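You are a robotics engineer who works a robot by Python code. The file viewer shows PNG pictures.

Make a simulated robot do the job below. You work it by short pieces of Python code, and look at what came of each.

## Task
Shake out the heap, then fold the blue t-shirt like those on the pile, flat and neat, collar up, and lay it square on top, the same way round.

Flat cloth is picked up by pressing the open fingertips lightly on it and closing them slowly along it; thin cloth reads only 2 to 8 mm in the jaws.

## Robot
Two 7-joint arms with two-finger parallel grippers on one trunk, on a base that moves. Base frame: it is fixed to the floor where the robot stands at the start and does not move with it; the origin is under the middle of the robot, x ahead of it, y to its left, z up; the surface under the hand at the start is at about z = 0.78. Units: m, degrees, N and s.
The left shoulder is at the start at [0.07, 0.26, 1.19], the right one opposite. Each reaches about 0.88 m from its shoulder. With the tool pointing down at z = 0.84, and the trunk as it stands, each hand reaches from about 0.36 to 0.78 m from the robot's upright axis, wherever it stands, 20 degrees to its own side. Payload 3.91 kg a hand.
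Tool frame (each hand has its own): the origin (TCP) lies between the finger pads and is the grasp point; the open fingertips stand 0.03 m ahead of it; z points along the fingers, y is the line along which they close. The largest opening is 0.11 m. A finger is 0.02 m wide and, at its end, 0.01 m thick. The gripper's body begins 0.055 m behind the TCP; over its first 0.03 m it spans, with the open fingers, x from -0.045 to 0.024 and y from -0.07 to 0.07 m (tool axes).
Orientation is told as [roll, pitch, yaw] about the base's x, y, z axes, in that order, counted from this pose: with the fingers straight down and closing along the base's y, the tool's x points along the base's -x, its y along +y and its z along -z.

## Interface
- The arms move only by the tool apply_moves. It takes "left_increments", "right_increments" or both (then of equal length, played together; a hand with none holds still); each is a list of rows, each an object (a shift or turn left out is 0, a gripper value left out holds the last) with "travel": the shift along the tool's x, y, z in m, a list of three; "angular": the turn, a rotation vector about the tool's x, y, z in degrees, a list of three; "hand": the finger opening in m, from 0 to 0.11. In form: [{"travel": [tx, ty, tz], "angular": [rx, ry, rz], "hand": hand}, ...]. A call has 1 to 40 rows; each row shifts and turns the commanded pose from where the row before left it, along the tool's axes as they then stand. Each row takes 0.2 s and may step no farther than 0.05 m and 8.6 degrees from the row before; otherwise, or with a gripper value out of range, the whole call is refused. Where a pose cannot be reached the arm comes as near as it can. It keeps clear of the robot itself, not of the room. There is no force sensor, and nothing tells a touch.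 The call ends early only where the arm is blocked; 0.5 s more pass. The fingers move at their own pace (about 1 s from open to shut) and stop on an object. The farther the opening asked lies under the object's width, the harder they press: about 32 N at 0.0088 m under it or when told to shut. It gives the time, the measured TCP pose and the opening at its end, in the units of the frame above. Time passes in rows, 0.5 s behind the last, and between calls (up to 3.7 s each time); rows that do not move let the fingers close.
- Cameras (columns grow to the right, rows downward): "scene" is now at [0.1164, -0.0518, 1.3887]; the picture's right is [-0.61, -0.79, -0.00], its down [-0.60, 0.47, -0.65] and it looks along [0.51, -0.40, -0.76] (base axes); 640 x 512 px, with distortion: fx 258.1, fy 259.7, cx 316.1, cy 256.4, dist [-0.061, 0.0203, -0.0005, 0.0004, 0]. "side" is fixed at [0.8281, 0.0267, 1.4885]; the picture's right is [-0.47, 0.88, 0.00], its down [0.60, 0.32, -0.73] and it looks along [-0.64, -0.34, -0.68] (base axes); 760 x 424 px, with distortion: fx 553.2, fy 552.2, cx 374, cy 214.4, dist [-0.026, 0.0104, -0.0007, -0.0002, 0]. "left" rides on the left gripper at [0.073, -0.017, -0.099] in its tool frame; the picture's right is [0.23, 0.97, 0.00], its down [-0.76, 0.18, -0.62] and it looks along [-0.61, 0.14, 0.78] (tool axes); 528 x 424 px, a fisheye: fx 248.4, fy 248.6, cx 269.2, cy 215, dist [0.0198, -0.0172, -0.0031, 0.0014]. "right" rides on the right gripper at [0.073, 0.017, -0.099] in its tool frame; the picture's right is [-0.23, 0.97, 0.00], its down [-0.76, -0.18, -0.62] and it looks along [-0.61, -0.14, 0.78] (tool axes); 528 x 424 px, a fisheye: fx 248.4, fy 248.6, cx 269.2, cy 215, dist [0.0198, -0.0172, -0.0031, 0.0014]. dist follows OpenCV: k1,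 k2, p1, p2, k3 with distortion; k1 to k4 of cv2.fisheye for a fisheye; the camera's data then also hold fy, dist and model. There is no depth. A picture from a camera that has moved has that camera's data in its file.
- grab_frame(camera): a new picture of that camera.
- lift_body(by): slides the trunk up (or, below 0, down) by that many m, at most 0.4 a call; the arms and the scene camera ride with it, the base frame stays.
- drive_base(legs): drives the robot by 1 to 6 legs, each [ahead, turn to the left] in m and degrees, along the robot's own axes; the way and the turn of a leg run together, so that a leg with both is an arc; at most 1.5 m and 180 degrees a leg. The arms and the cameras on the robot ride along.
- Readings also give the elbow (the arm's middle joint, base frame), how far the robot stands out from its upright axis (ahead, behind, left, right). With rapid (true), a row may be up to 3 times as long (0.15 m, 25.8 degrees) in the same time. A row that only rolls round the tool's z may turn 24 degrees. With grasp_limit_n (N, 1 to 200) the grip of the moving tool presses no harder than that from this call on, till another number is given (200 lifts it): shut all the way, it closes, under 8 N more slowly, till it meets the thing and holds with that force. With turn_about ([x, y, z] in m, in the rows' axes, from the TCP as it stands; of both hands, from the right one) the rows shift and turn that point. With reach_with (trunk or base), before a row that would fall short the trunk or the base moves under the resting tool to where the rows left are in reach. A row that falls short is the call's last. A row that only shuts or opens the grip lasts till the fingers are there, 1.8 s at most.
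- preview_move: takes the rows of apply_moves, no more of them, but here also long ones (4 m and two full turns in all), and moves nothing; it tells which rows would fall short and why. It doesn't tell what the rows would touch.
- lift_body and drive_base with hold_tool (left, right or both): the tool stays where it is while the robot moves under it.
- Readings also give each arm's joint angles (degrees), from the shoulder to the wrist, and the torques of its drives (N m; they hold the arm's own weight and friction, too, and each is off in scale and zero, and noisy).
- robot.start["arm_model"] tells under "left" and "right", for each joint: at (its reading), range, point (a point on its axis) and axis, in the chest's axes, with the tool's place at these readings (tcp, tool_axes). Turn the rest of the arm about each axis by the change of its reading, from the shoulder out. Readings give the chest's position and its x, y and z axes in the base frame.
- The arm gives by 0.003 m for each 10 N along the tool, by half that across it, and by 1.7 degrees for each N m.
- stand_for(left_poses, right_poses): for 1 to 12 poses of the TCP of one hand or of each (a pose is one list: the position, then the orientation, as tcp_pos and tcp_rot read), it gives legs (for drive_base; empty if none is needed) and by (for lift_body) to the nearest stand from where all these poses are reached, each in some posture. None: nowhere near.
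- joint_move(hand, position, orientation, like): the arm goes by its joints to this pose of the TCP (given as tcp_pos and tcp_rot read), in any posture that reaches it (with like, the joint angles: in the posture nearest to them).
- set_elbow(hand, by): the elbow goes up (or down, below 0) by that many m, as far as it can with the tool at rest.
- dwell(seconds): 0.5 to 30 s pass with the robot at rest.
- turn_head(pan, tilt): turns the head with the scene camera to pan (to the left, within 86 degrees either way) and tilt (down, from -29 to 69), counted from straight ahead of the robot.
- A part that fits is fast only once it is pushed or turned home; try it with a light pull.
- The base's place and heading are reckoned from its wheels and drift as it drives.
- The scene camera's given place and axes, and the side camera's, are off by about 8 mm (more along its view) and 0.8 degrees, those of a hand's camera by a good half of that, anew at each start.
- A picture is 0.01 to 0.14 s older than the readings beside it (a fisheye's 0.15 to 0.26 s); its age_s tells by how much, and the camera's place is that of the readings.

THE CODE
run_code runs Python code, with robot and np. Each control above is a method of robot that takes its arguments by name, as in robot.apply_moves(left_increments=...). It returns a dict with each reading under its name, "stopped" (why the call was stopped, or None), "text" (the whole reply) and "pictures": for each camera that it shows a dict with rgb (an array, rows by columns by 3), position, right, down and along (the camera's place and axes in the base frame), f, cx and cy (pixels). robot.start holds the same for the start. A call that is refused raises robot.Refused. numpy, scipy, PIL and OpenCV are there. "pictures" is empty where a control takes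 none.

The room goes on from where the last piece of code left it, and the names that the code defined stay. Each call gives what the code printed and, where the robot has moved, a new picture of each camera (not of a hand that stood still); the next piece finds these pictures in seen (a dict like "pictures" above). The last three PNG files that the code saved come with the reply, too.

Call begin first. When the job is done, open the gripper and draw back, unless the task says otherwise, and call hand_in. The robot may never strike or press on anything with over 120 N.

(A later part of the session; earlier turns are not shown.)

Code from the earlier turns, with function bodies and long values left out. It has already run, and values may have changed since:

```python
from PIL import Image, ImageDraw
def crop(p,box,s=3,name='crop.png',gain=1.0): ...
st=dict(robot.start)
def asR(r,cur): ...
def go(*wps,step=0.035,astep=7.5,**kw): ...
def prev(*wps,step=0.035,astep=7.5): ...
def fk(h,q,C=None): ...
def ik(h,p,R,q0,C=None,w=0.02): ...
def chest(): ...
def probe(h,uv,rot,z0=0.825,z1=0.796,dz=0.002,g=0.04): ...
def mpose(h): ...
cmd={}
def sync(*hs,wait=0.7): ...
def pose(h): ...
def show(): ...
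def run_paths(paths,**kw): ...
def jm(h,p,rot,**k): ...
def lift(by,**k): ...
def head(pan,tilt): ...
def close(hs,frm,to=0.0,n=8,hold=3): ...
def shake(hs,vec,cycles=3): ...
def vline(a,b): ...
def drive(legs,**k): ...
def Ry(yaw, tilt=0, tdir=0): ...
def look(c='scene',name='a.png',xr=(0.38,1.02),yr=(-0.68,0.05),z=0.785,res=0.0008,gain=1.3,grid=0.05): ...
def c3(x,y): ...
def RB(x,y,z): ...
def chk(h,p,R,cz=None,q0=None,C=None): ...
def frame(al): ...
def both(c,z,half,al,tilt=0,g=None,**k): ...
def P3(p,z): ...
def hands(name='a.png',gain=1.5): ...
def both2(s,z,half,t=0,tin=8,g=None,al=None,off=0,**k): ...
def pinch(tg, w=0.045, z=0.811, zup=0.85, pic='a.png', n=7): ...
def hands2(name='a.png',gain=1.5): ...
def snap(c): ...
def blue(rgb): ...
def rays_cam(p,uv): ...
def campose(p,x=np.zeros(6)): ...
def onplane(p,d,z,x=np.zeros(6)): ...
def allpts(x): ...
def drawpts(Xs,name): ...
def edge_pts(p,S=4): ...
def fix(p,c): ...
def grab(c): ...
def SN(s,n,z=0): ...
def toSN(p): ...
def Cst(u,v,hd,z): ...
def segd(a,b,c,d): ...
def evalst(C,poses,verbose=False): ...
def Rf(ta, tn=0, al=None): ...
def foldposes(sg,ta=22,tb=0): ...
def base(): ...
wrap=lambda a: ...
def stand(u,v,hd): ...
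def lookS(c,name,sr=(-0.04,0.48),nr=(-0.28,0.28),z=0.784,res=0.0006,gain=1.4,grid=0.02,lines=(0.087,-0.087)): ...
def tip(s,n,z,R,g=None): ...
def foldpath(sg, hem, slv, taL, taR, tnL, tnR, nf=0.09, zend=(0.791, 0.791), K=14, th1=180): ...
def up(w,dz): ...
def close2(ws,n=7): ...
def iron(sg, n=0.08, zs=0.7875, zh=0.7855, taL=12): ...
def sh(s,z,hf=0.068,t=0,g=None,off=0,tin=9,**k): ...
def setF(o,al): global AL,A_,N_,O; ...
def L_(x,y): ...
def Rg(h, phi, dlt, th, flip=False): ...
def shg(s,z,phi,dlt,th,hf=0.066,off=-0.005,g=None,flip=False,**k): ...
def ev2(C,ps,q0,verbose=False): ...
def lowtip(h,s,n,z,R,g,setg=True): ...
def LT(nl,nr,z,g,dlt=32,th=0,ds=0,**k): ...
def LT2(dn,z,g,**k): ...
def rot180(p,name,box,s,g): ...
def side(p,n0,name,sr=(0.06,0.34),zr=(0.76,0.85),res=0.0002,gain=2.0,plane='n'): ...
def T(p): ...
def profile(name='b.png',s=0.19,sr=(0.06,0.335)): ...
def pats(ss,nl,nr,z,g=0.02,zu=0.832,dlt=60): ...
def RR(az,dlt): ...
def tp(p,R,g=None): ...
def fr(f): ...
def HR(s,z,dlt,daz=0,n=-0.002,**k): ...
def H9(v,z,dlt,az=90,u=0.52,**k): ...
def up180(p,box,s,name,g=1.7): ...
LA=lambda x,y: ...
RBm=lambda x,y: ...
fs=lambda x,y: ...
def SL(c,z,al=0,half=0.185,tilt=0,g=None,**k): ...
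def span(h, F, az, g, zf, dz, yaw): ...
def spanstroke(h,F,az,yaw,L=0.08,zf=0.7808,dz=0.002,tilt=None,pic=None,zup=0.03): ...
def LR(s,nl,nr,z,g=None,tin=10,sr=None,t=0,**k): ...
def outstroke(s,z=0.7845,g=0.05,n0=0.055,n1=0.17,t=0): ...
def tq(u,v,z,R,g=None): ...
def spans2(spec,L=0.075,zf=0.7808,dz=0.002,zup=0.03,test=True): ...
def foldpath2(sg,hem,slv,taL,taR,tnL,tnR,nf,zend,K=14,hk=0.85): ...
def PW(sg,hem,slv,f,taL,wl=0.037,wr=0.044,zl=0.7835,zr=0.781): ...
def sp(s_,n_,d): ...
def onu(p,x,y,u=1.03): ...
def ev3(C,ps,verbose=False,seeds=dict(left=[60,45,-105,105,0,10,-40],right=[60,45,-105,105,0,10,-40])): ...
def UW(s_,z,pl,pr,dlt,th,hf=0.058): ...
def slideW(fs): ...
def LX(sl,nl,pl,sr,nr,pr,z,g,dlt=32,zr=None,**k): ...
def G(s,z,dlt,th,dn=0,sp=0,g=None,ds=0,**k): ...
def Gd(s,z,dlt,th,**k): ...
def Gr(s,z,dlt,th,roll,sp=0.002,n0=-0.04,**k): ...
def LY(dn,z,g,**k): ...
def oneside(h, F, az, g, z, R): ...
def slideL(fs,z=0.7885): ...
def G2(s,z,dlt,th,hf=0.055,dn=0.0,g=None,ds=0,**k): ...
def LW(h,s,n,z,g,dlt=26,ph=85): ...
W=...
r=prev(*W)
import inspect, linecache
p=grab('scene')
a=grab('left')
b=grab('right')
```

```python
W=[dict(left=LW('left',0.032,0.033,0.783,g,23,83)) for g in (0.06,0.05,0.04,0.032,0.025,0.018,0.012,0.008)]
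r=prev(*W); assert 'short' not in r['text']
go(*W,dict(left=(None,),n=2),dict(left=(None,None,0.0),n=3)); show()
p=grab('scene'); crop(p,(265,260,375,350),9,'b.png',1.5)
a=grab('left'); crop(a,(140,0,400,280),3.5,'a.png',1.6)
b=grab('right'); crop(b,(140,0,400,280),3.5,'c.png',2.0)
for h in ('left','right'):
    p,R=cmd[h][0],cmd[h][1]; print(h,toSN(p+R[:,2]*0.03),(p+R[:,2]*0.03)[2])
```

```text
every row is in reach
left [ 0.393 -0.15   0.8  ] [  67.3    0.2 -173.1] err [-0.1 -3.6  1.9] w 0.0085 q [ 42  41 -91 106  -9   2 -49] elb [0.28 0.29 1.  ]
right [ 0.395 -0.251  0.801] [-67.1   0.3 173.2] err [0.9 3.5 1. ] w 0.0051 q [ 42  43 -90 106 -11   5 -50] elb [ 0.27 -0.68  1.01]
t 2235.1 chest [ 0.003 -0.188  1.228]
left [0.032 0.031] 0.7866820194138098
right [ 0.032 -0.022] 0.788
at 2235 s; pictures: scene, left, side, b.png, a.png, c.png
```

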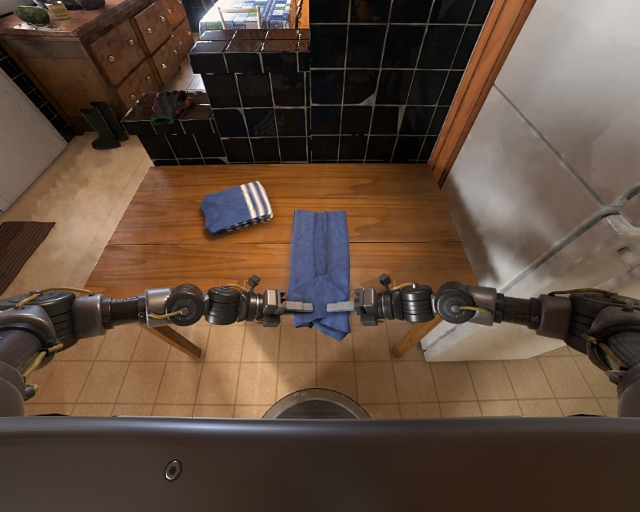

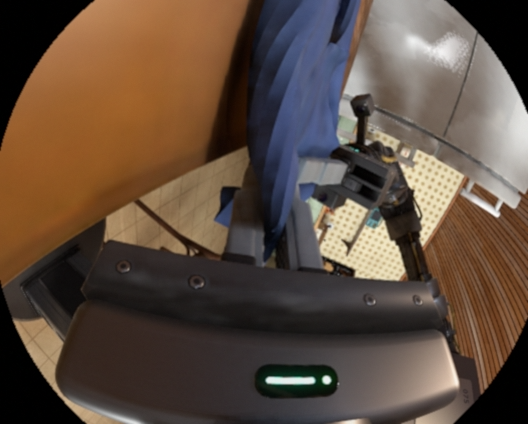

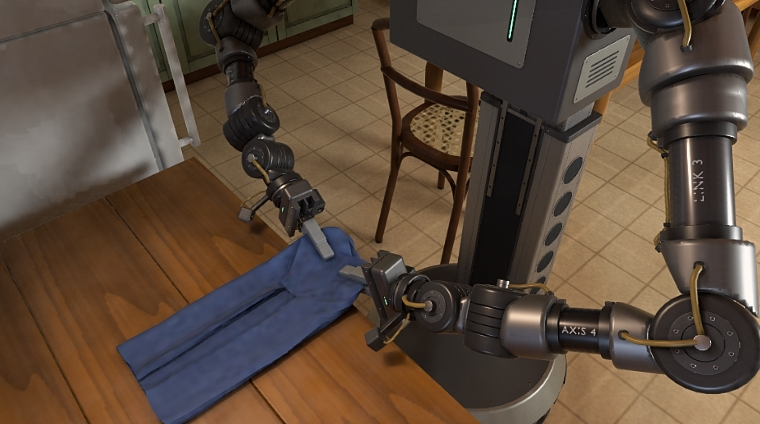

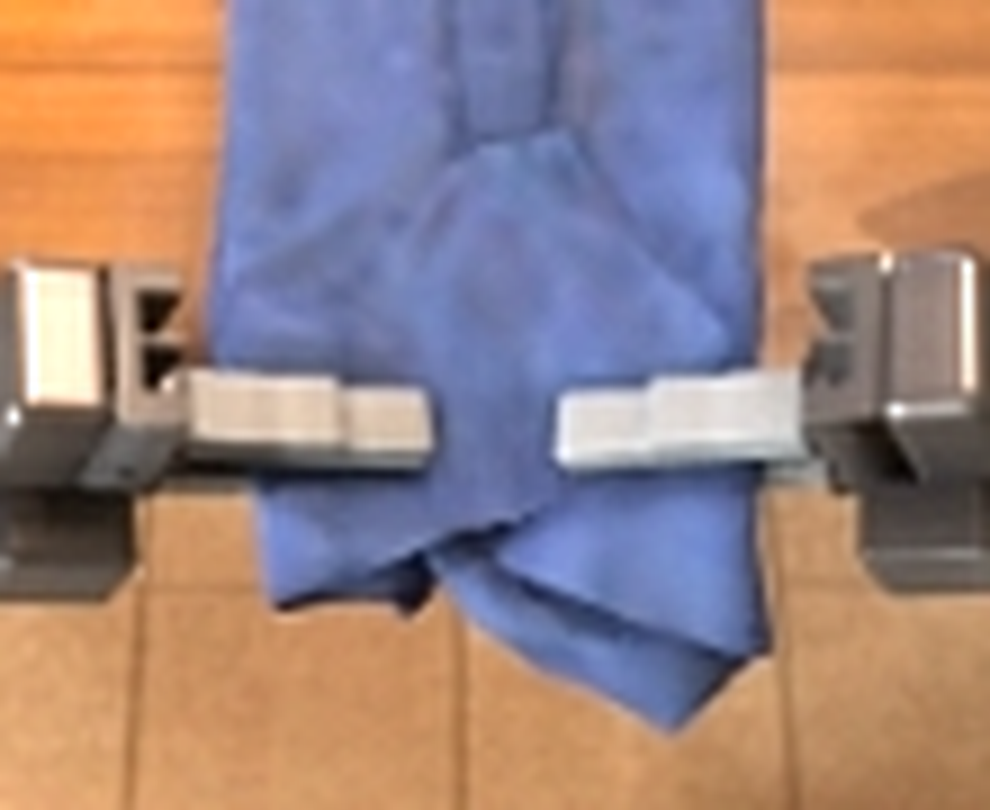

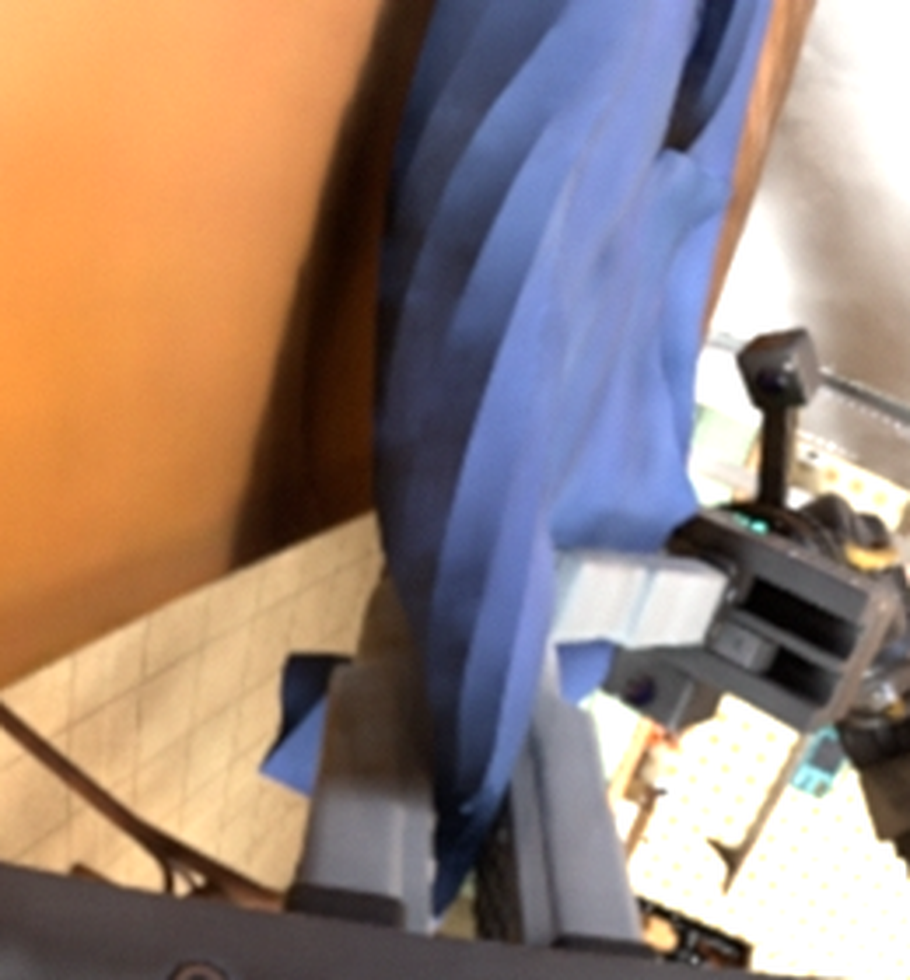

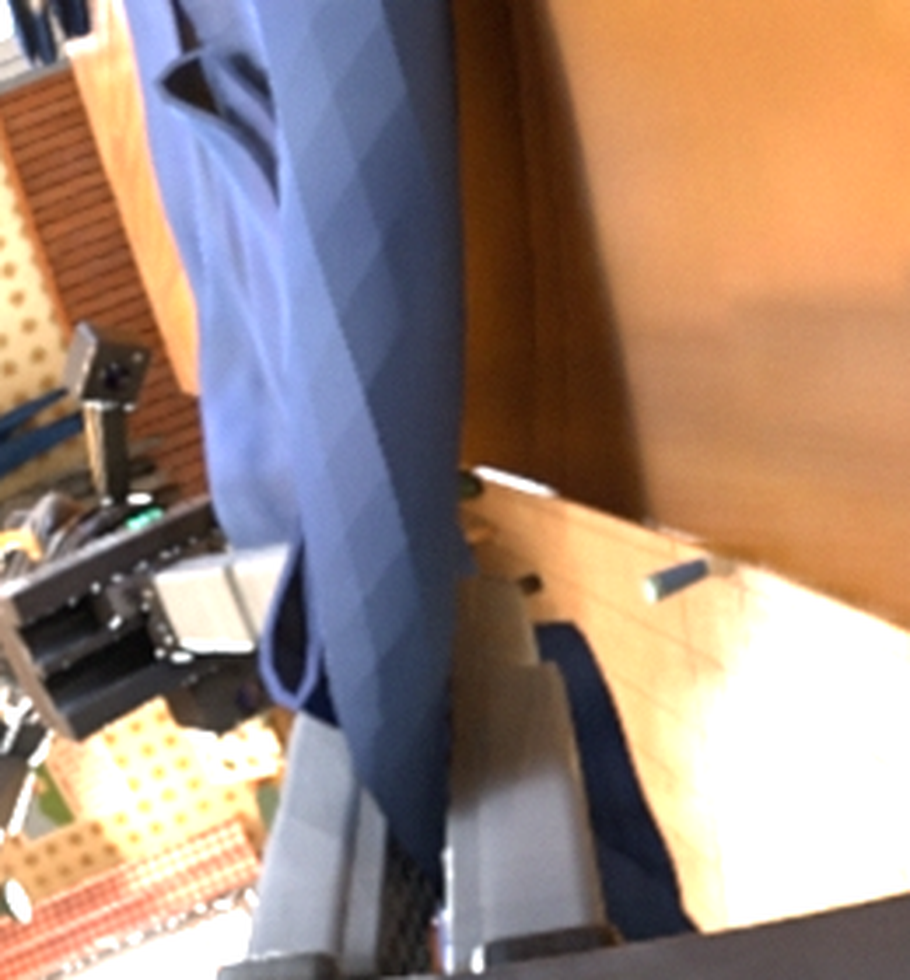

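```python
def G3(s,z,dlt,th,hf=0.0275,dn=0.0045,g=None,ds=0,ph=83,**k):
    return dict(left=tip(s+ds,dn+hf,z,Rg('left',ph,dlt,th),g),right=tip(s-ds,dn-hf,z,Rg('right',ph,dlt,th),g),**k)
Wa=[G3(0.033,0.805,21,10),G3(0.040,0.835,17,26),G3(0.053,0.868,13,44,ph=85),G3(0.057,0.897,10,60,ph=86)]
Wb=[G3(0.093,0.911,9,75,ph=86),G3(0.129,0.915,8,90,ph=86),G3(0.162,0.902,10,106,ph=86),G3(0.19,0.879,15,122,ph=86),G3(0.219,0.85,21,138,ph=86),G3(0.243,0.828,27,152,ph=86),G3(0.26,0.812,32,168,ph=86),G3(0.27,0.805,34,180,ph=86)]
r=prev(*Wa,*Wb)
C=Cst(*base()[:2],base()[2],chest()[0][2]) if False else chest()
print(ev3(C,[{h:w[h] for h in('left','right')} for w in Wa+Wb],verbose=True))
```

```text
every row is in reach
left [ 0.394 -0.145  0.816] [ 24.  38. -59. 108. -32.  -0. -45.] 0.5 0.0 elb [0.22 0.28 0.95] wr [0.37 0.03 0.89]
right [ 0.395 -0.255  0.816] [ 26.  40. -60. 107. -33.   3. -46.] 0.48 0.0 elb [ 0.21 -0.68  0.96] wr [ 0.37 -0.43  0.89]
left [ 0.402 -0.145  0.845] [ 26.  39. -58. 111. -33.   1. -26.] 0.53 0.0 elb [0.23 0.29 0.96] wr [0.38 0.03 0.91]
right [ 0.402 -0.256  0.845] [ 28.  42. -59. 110. -33.   5. -26.] 0.52 0.0 elb [ 0.22 -0.68  0.97] wr [ 0.38 -0.43  0.91]
left [ 0.416 -0.144  0.877] [ 31.  40. -59. 110. -33.   7.  -5.] 0.53 0.0 elb [0.25 0.29 0.97] wr [0.4  0.04 0.93]
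right [ 0.416 -0.256  0.877] [ 33.  42. -60. 109. -33.  11.  -6.] 0.51 0.0 elb [ 0.24 -0.68  0.98] wr [ 0.41 -0.44  0.93]
left [ 0.421 -0.144  0.904] [ 33.  41. -58. 111. -33.  10.  13.] 0.54 0.0 elb [0.26 0.3  0.98] wr [0.41 0.04 0.95]
right [ 0.421 -0.257  0.904] [ 35.  43. -60. 110. -33.  14.  13.] 0.52 0.0 elb [ 0.25 -0.69  0.99] wr [ 0.42 -0.44  0.95]
left [ 0.457 -0.143  0.918] [ 39.  40. -61. 106. -33.  15.  30.] 0.46 0.0 elb [0.29 0.29 1.  ] wr [0.45 0.04 0.96]
right [ 0.458 -0.257  0.918] [ 41.  41. -62. 104. -34.  19.  30.] 0.44 0.0 elb [ 0.28 -0.68  1.01] wr [ 0.46 -0.44  0.96]
left [ 0.494 -0.143  0.921] [ 45.  38. -63.  98. -33.  22.  45.] 0.43 0.0 elb [0.31 0.28 1.01] wr [0.49 0.04 0.96]
right [ 0.494 -0.257  0.921] [ 46.  39. -65.  96. -34.  25.  44.] 0.44 0.0 elb [ 0.3  -0.67  1.02] wr [ 0.5  -0.44  0.96]
left [ 0.527 -0.143  0.909] [ 50.  35. -67.  89. -35.  26.  59.] 0.46 0.0 elb [0.34 0.26 1.02] wr [0.53 0.04 0.95]
right [ 0.528 -0.256  0.909] [ 51.  35. -69.  87. -36.  30.  58.] 0.47 0.0 elb [ 0.33 -0.65  1.03] wr [ 0.53 -0.44  0.95]
left [ 0.556 -0.144  0.888] [ 55.  31. -72.  79. -38.  29.  72.] 0.49 0.0 elb [0.36 0.24 1.04] wr [0.56 0.04 0.95]
right [ 0.556 -0.255  0.888] [ 56.  31. -74.  77. -39.  33.  71.] 0.5 0.0 elb [ 0.35 -0.62  1.05] wr [ 0.56 -0.44  0.95]
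left [ 0.585 -0.144  0.862] [ 59.  26. -76.  68. -41.  31.  84.] 0.52 0.0 elb [0.38 0.21 1.05] wr [0.59 0.03 0.94]
right [ 0.586 -0.254  0.862] [ 61.  26. -79.  65. -42.  35.  83.] 0.54 0.0 elb [ 0.38 -0.59  1.06] wr [ 0.6  -0.43  0.94]
left [ 0.609 -0.146  0.842] [ 63.  21. -81.  57. -45.  33.  94.] 0.55 0.0 elb [0.4  0.17 1.07] wr [0.62 0.02 0.93]
right [ 0.61  -0.253  0.842] [ 64.  20. -84.  54. -45.  38.  93.] 0.57 0.0 elb [ 0.4  -0.55  1.07] wr [ 0.62 -0.42  0.93]
left [ 0.626 -0.146  0.828] [ 65.  16. -84.  46. -48.  35. 107.] 0.62 0.0 elb [0.42 0.14 1.07] wr [0.64 0.01 0.93]
right [ 0.627 -0.252  0.828] [ 67.  15. -88.  43. -47.  40. 106.] 0.61 0.0 elb [ 0.41 -0.52  1.08] wr [ 0.64 -0.41  0.93]
left [ 0.636 -0.147  0.822] [ 66.  12. -86.  39. -49.  39. 116.] 0.68 0.0 elb [0.42 0.12 1.08] wr [0.65 0.01 0.93]
right [ 0.637 -0.251  0.822] [ 68.  11. -92.  36. -47.  45. 117.] 0.68 0.0 elb [ 0.42 -0.5   1.09] wr [ 0.65 -0.41  0.93]
[0.68, 0.68, 0.65, 0.42]
at 2235 s; pictures: scene, side
```

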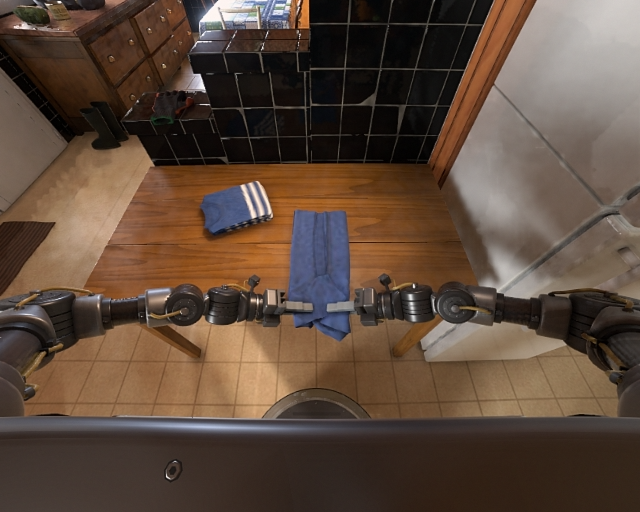

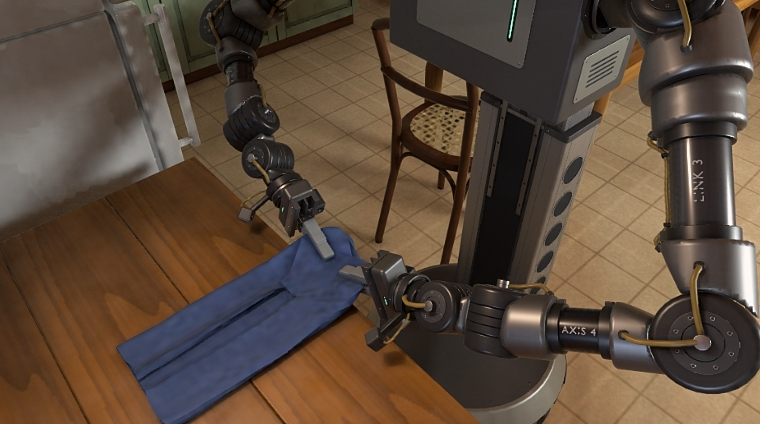

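```python
go(*Wa,dict(left=(None,),n=2),step=0.009,astep=4.5); show()
p=grab('side'); crop(p,(130,170,400,404),4,'a.png',1.7)
hands('c.png',2.0)
lookS('scene','b.png',sr=(0.0,0.44),nr=(-0.16,0.16),res=0.0005,z=0.787)
```

```text
off right [-0.001  0.005  0.001] 0.4
left [ 0.422 -0.147  0.906] [  64.7  -57.1 -156.2] err [ 1.1 -3.7  2.3] w 0.0083 q [ 46  44 -79 112 -17  12  17] elb [0.3  0.31 1.03]
right [ 0.42  -0.252  0.905] [-65.  -57.1 156.6] err [-1.   4.9  0.8] w 0.005 q [ 45  46 -78 111 -19  15  16] elb [ 0.27 -0.7   1.03]
t 2238.7 chest [ 0.003 -0.188  1.228]
at 2239 s; pictures: scene, right, left, side, a.png, c.png, b.png
```

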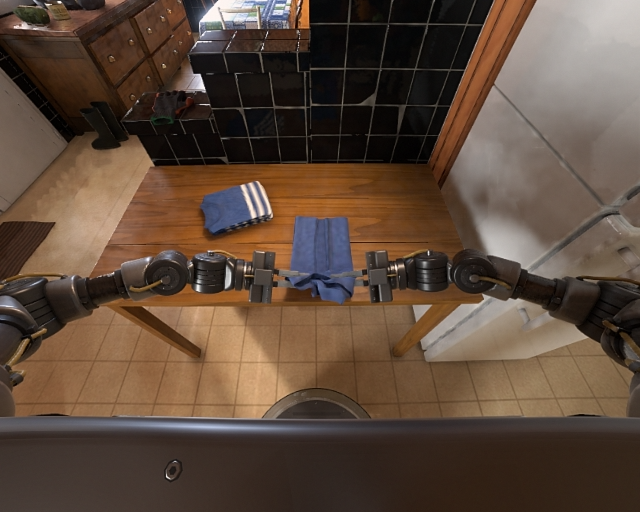

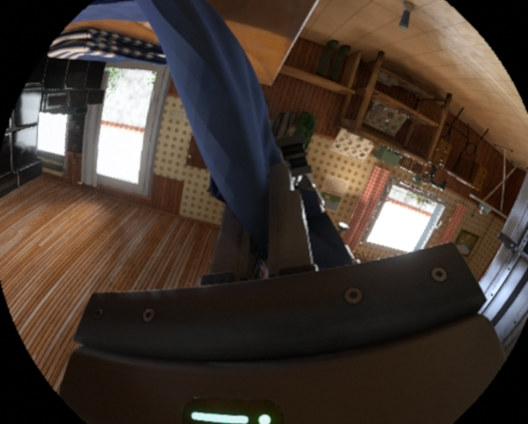

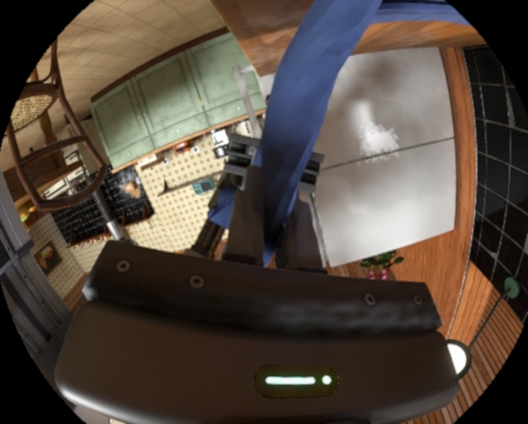

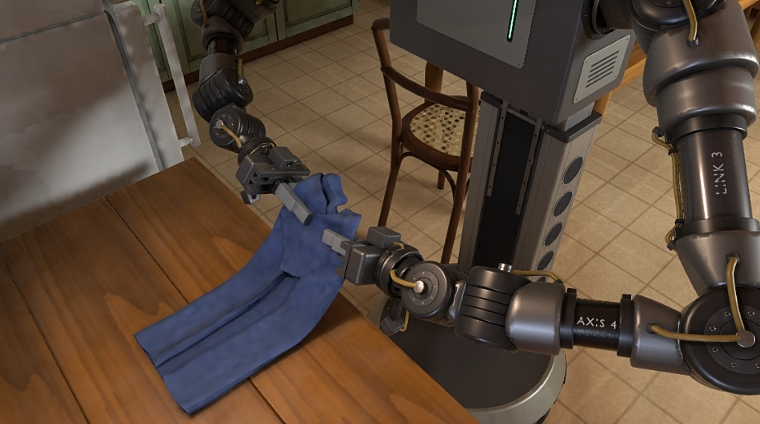

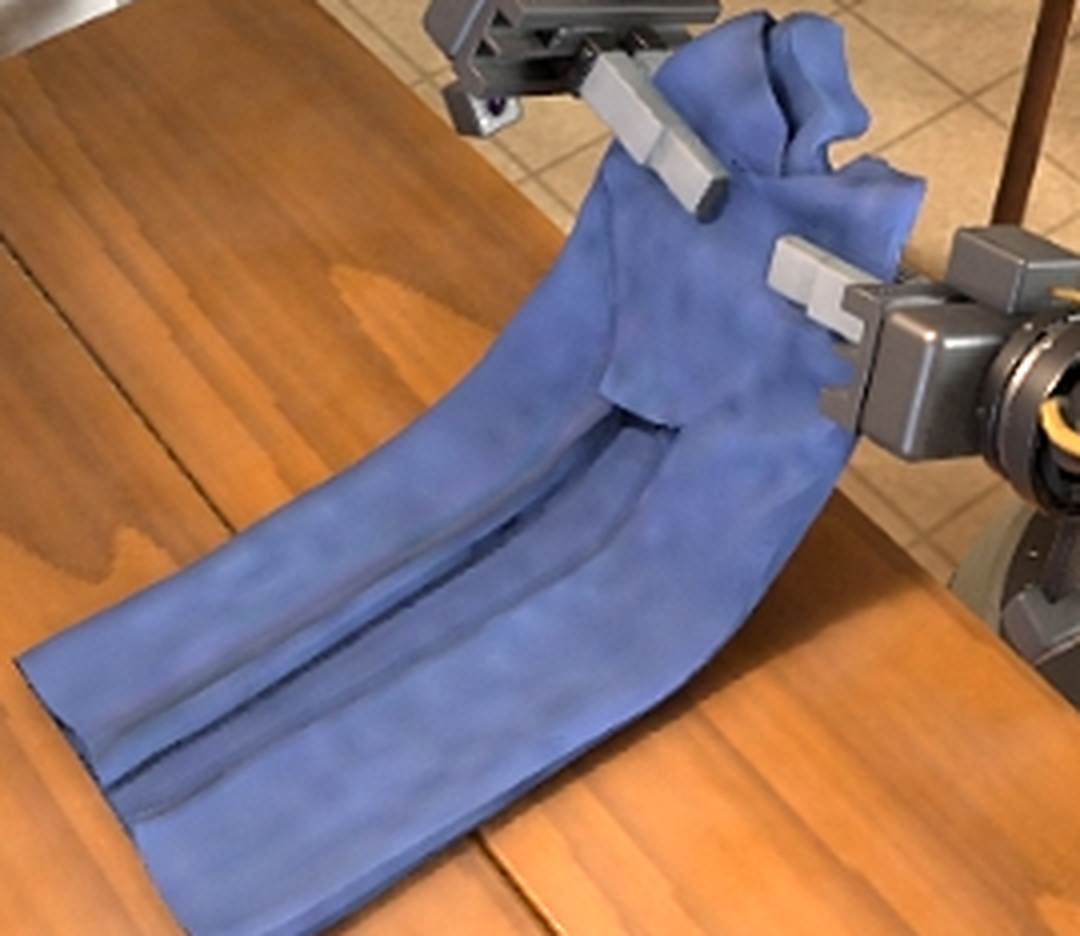

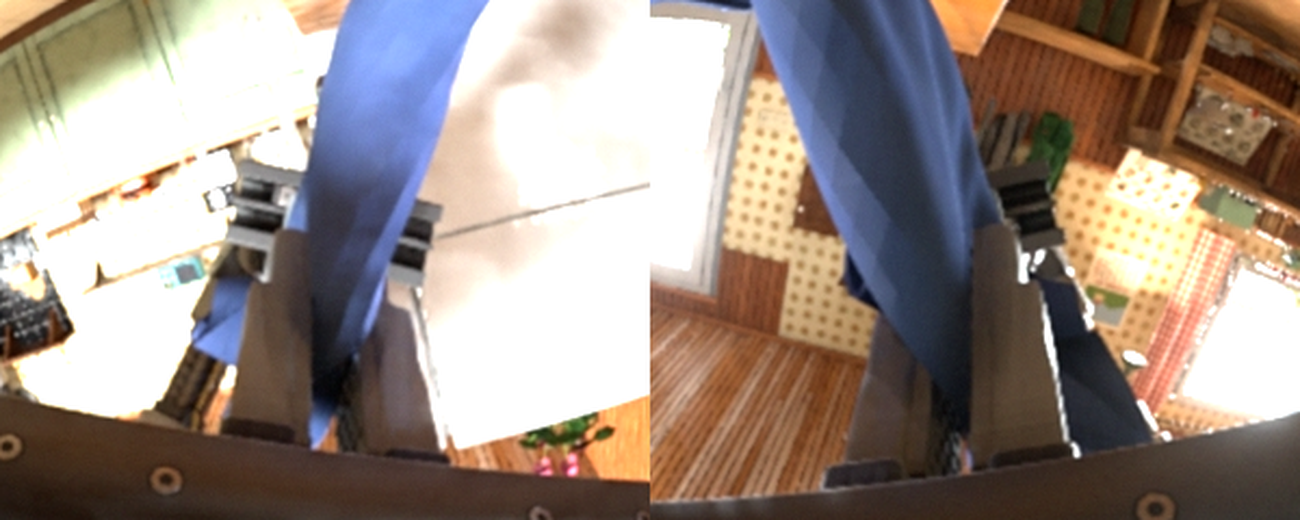

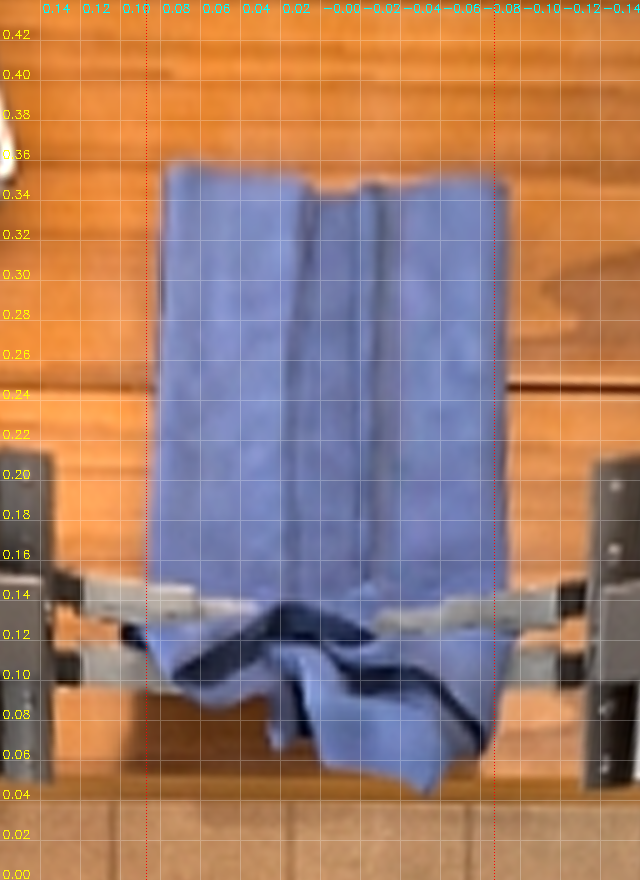

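```python
def G4(s,z,dlt,th,x=2,**k): return G3(s,z,dlt,th,ph=83+x+dlt*np.sin(np.radians(th)),**k)
W=[G4(0.062,0.899,6,62,dn=0.003),G4(0.093,0.909,4,76,dn=0.002),G4(0.127,0.912,3,90,dn=0.001)]
Wb=[G4(0.160,0.900,8,106,dn=0),G4(0.188,0.877,15,122,dn=0),G4(0.217,0.85,22,138,dn=0),G4(0.241,0.828,28,152,dn=0),G4(0.258,0.812,32,168,dn=0),G4(0.268,0.805,34,180,dn=0)]
r=prev(*W,*Wb); assert 'short' not in r['text']
go(*W,dict(left=(None,),n=2),step=0.009,astep=4.5); show()
p=grab('side'); crop(p,(130,170,400,404),4,'a.png',1.7)
hands('c.png',2.0)
p=grab('scene'); crop(p,(265,205,375,305),9,'b.png',1.5)
```

```text
every row is in reach
  off right [-0.     0.005  0.001] 0.5
left [ 0.493 -0.149  0.917] [  5.4 -85.1 -94.9] err [ 0.9 -3.   2.7] w 0.0083 q [ 46  38 -73  95 -19  29  46] elb [0.31 0.28 1.01]
right [ 0.492 -0.256  0.915] [ -3.  -85.1  92.9] err [-0.1  5.   0.5] w 0.005 q [ 46  39 -72  94 -22  33  45] elb [ 0.3  -0.67  1.02]
t 2241.8 chest [ 0.003 -0.187  1.228]
at 2243 s; pictures: scene, right, left, side, a.png, c.png, b.png
```

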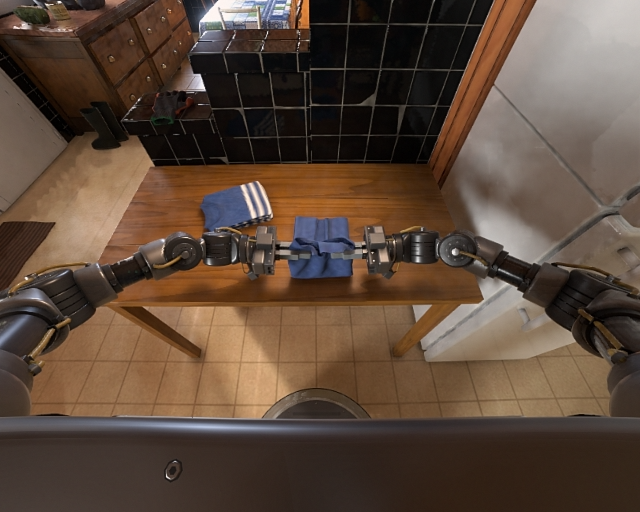

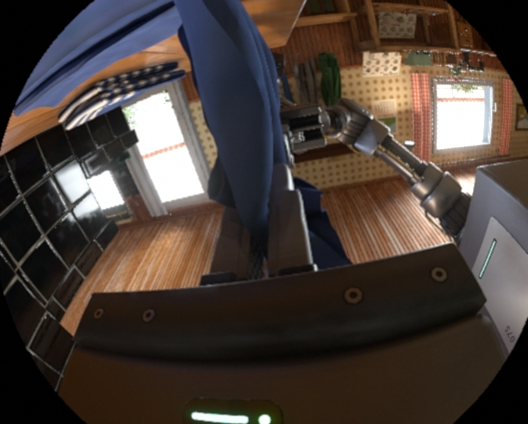

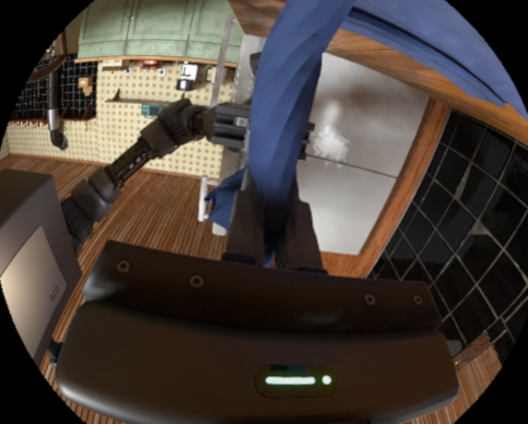

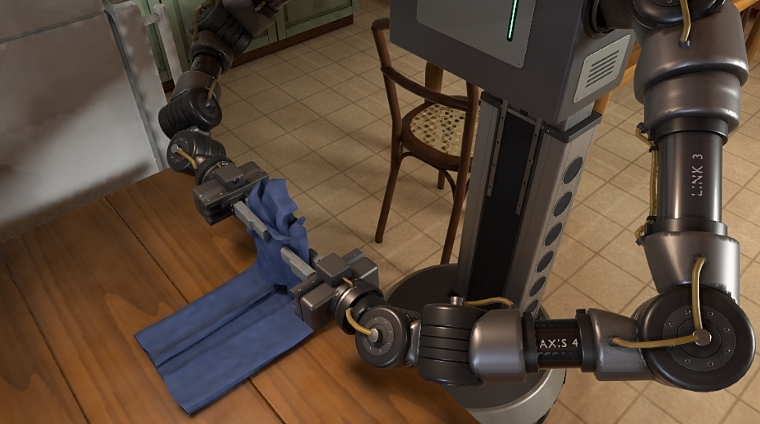

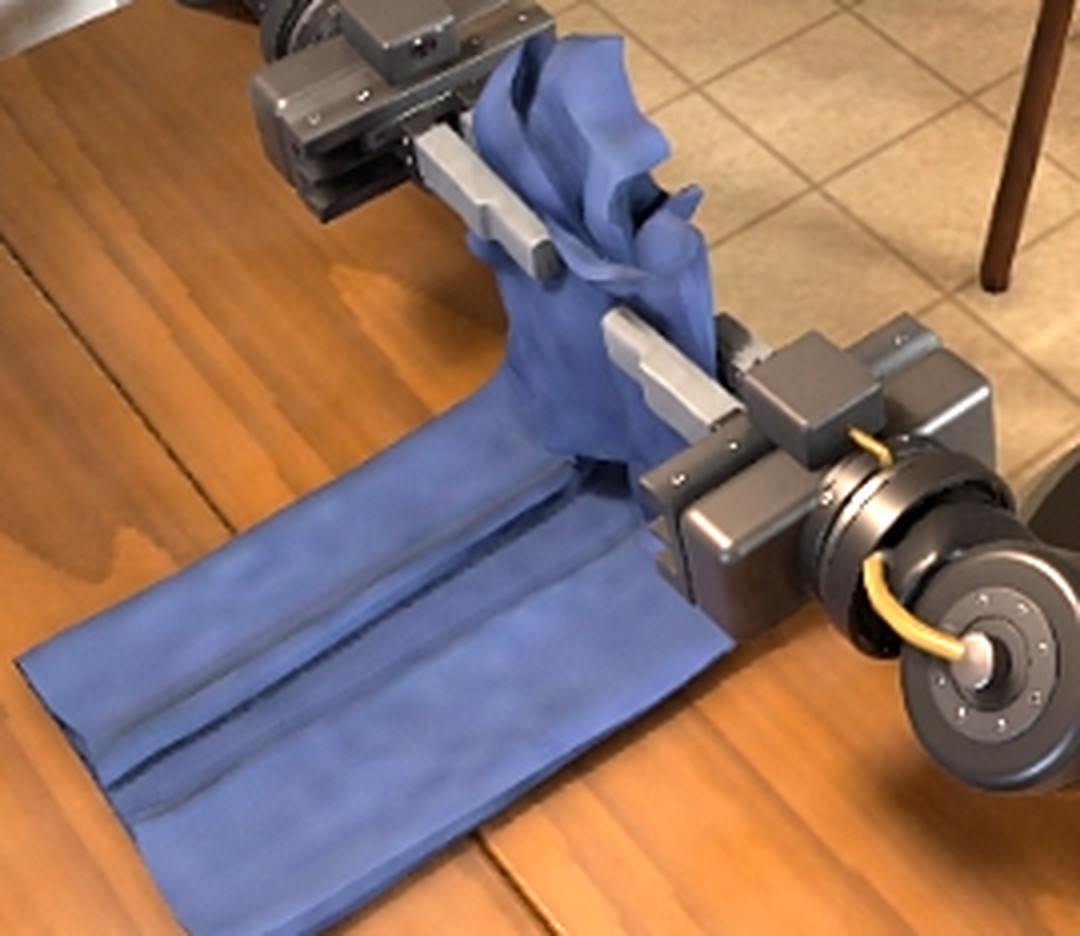

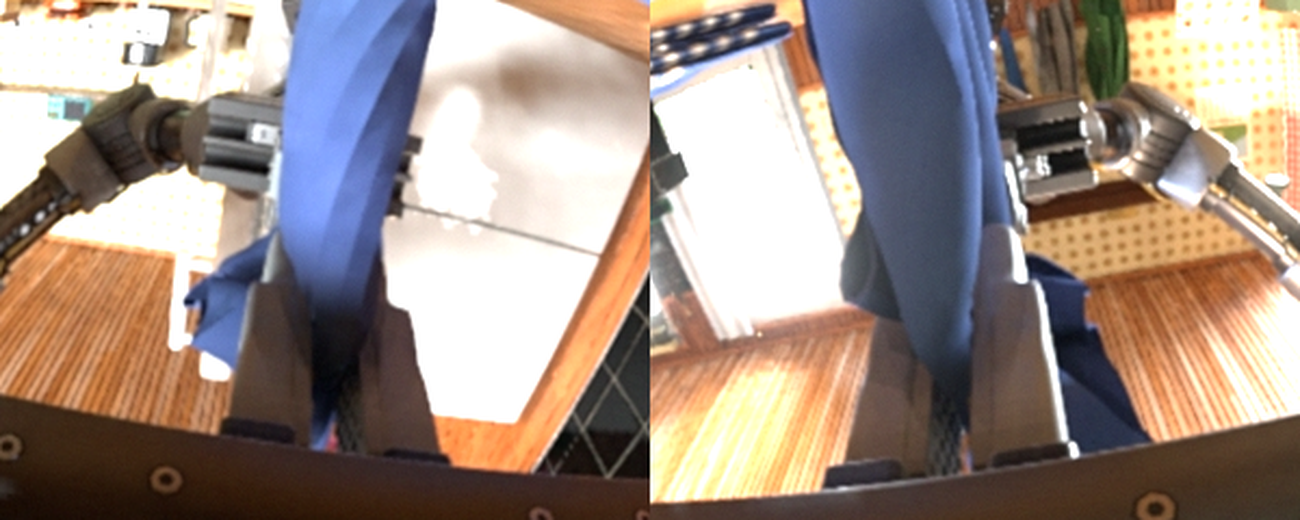

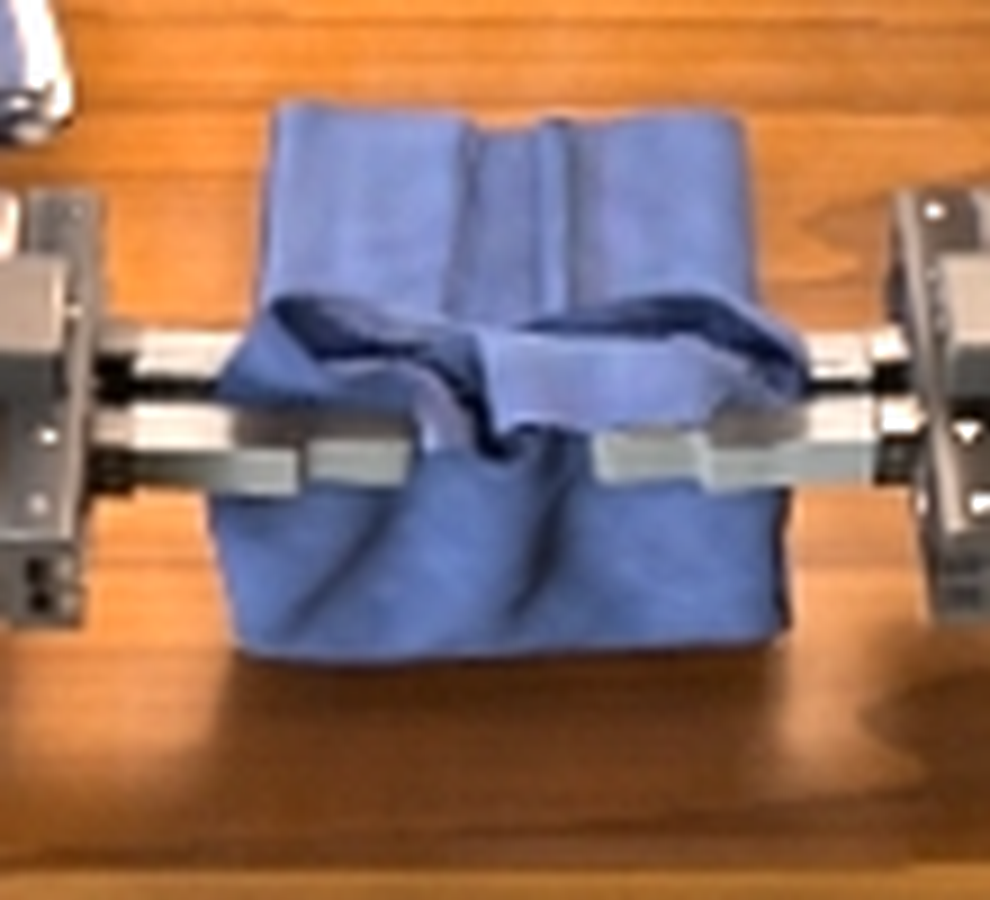

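```python
HF=0.030
Wb=[G4(0.160,0.900,8,103,dn=0,hf=0.029),G4(0.190,0.878,14,117,dn=-0.001,hf=HF),G4(0.220,0.851,20,131,dn=-0.002,hf=HF),G4(0.243,0.829,26,144,dn=-0.003,hf=HF)]
r=prev(*Wb); assert 'short' not in r['text']
go(*Wb,dict(left=(None,),n=2),step=0.009,astep=4.5); show()
p=grab('side'); crop(p,(130,190,380,424),4.3,'a.png',1.7)
hands('c.png',2.0)
lookS('scene','b.png',sr=(0.08,0.44),nr=(-0.16,0.16),res=0.0004,z=0.787)
```

```text
every row is in reach
left [ 0.606 -0.151  0.842] [-66.2 -33.7  -5.2] err [ 2.4 -2.2  2.7] w 0.0082 q [ 50  24 -66  67 -36  24  90] elb [0.36 0.2  1.01]
right [ 0.604 -0.26   0.84 ] [ 66.2 -33.1   5.6] err [-0.2  4.2  1.2] w 0.0054 q [ 51  26 -66  65 -40  28  88] elb [ 0.35 -0.59  1.02]
t 2247.4 chest [ 0.003 -0.187  1.228]
at 2251 s; pictures: scene, right, left, side, a.png, c.png, b.png
```

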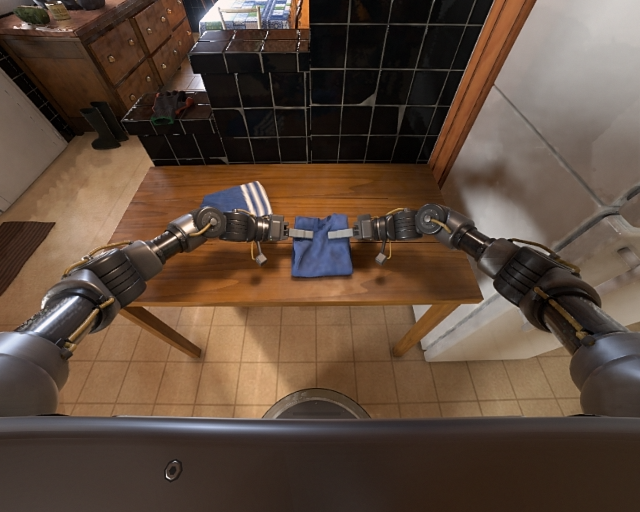

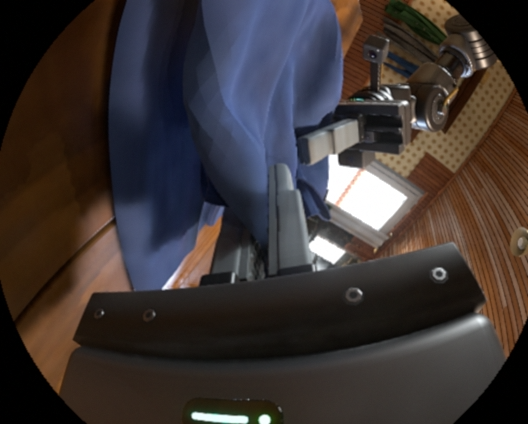

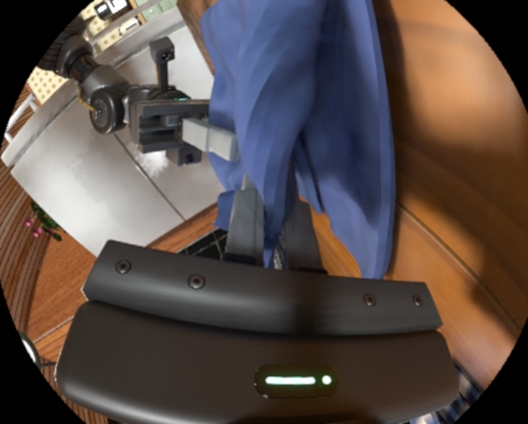

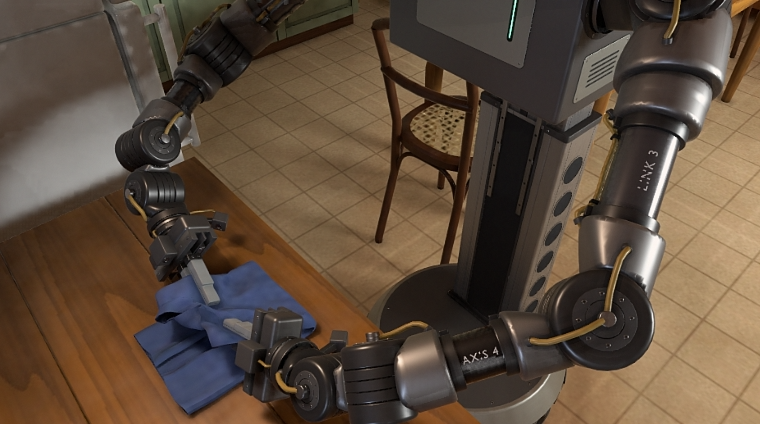

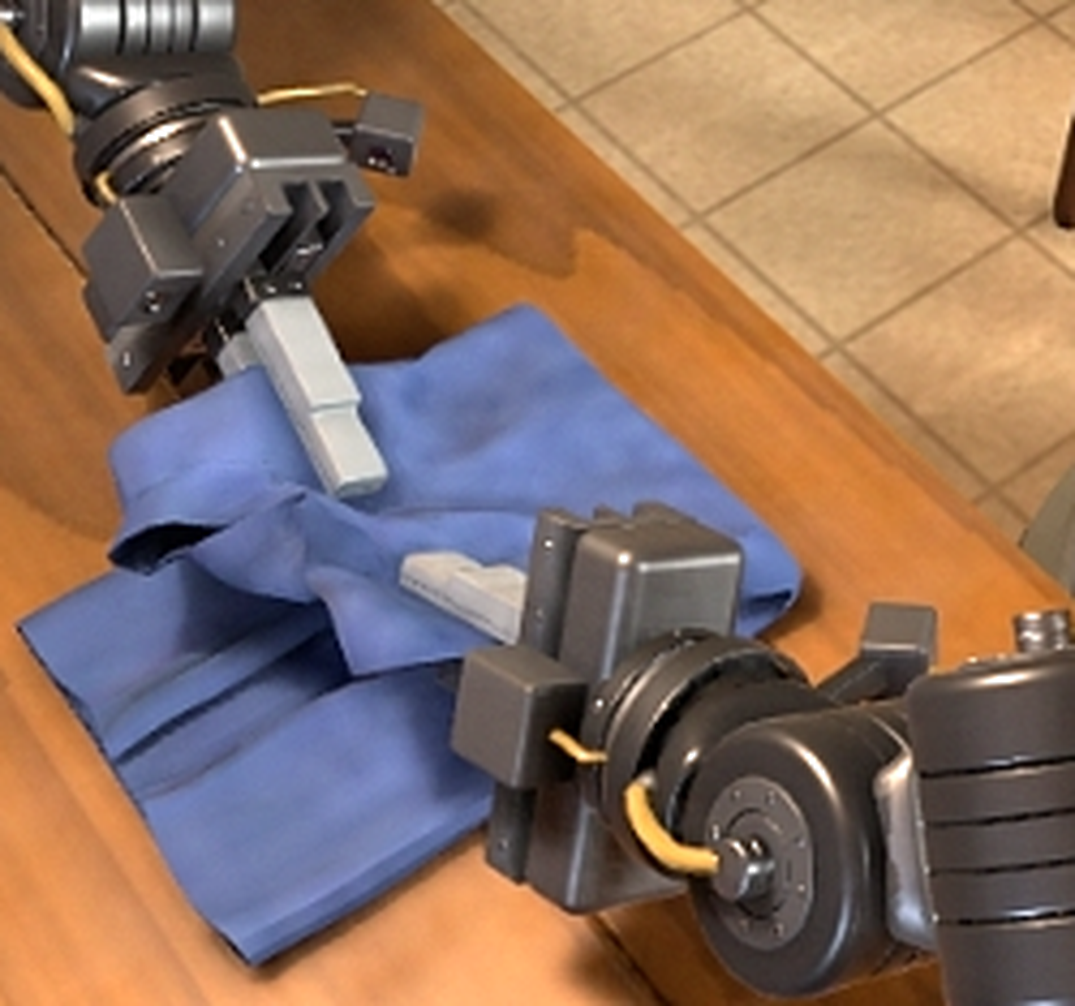

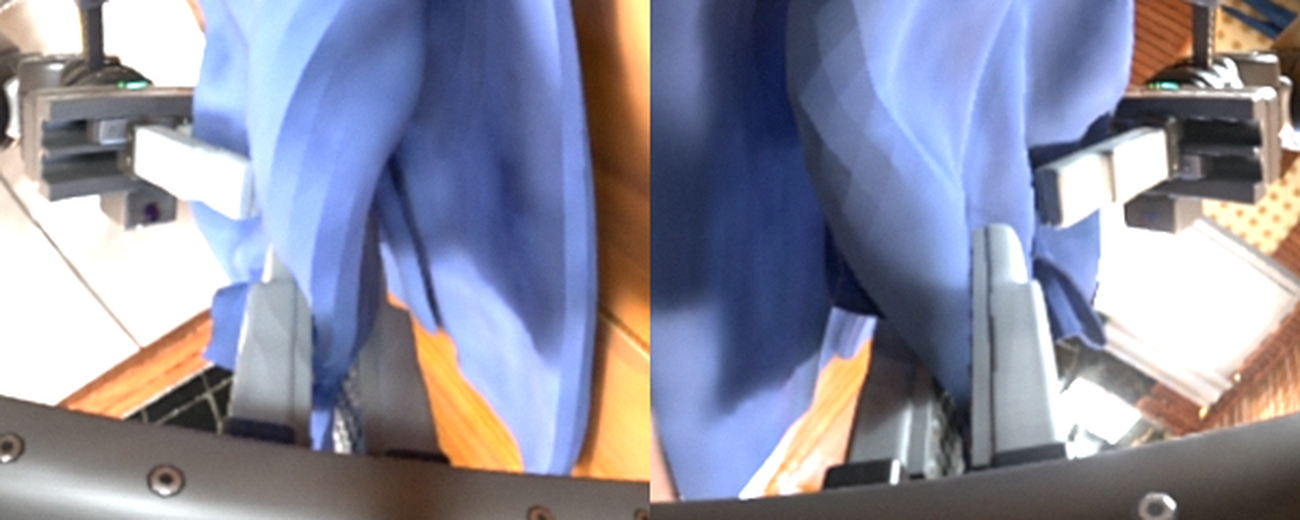

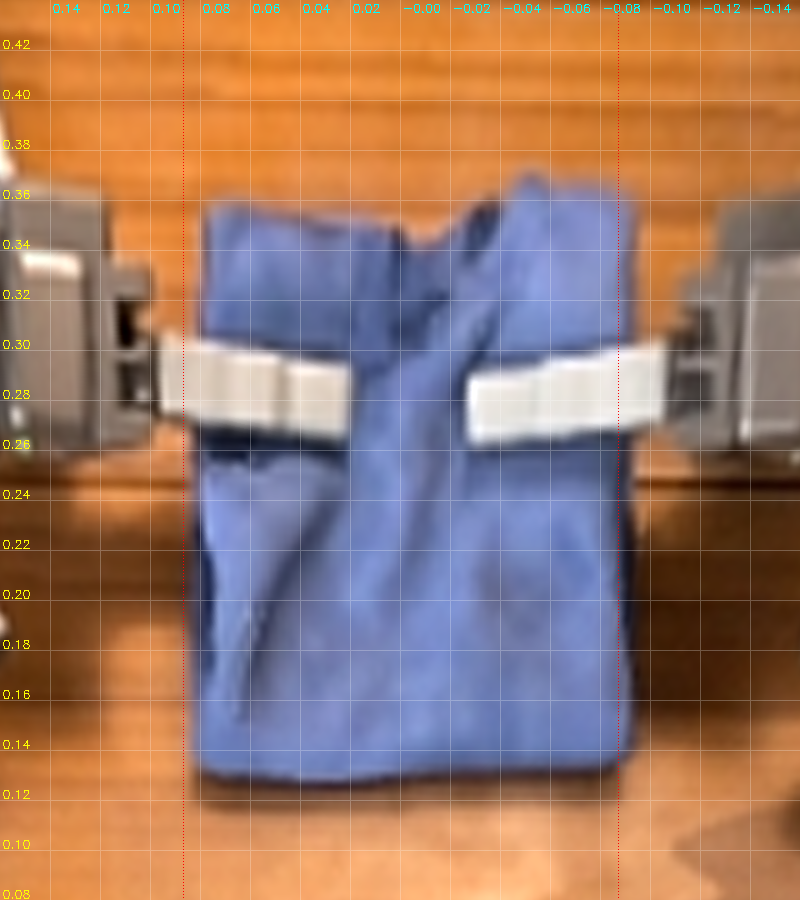

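```python
Wb=[G4(0.262,0.816,30,155,dn=-0.004,hf=0.031),G4(0.272,0.808,34,168,dn=-0.005,hf=0.032),G4(0.274,0.805,35,180,dn=-0.005,hf=0.033,x=4)]
r=prev(*Wb); assert 'short' not in r['text']
go(*Wb,dict(left=(None,),n=2),step=0.006,astep=4); show()
p=grab('side'); crop(p,(120,220,350,424),4.8,'a.png',1.7)
hands('c.png',2.0)
lookS('scene','b.png',sr=(0.08,0.44),nr=(-0.16,0.16),res=0.0004,z=0.80)
```

```text
every row is in reach
  off left [ 0.002 -0.005  0.001] 0.3
left [ 0.642 -0.156  0.823] [-55.2  -0.2  -2.7] err [ 1.8 -4.6  1.2] w 0.0082 q [ 66   8 -78  32 -57  34 108] elb [0.43 0.09 1.08]
right [ 0.64  -0.262  0.824] [55.4  0.   3.3] err [-0.6  4.6  1.6] w 0.0052 q [ 68  10 -84  29 -57  42 107] elb [ 0.42 -0.48  1.09]
t 2253.6 chest [ 0.003 -0.187  1.227]
at 2254 s; pictures: scene, right, left, side, a.png, c.png, b.png
```

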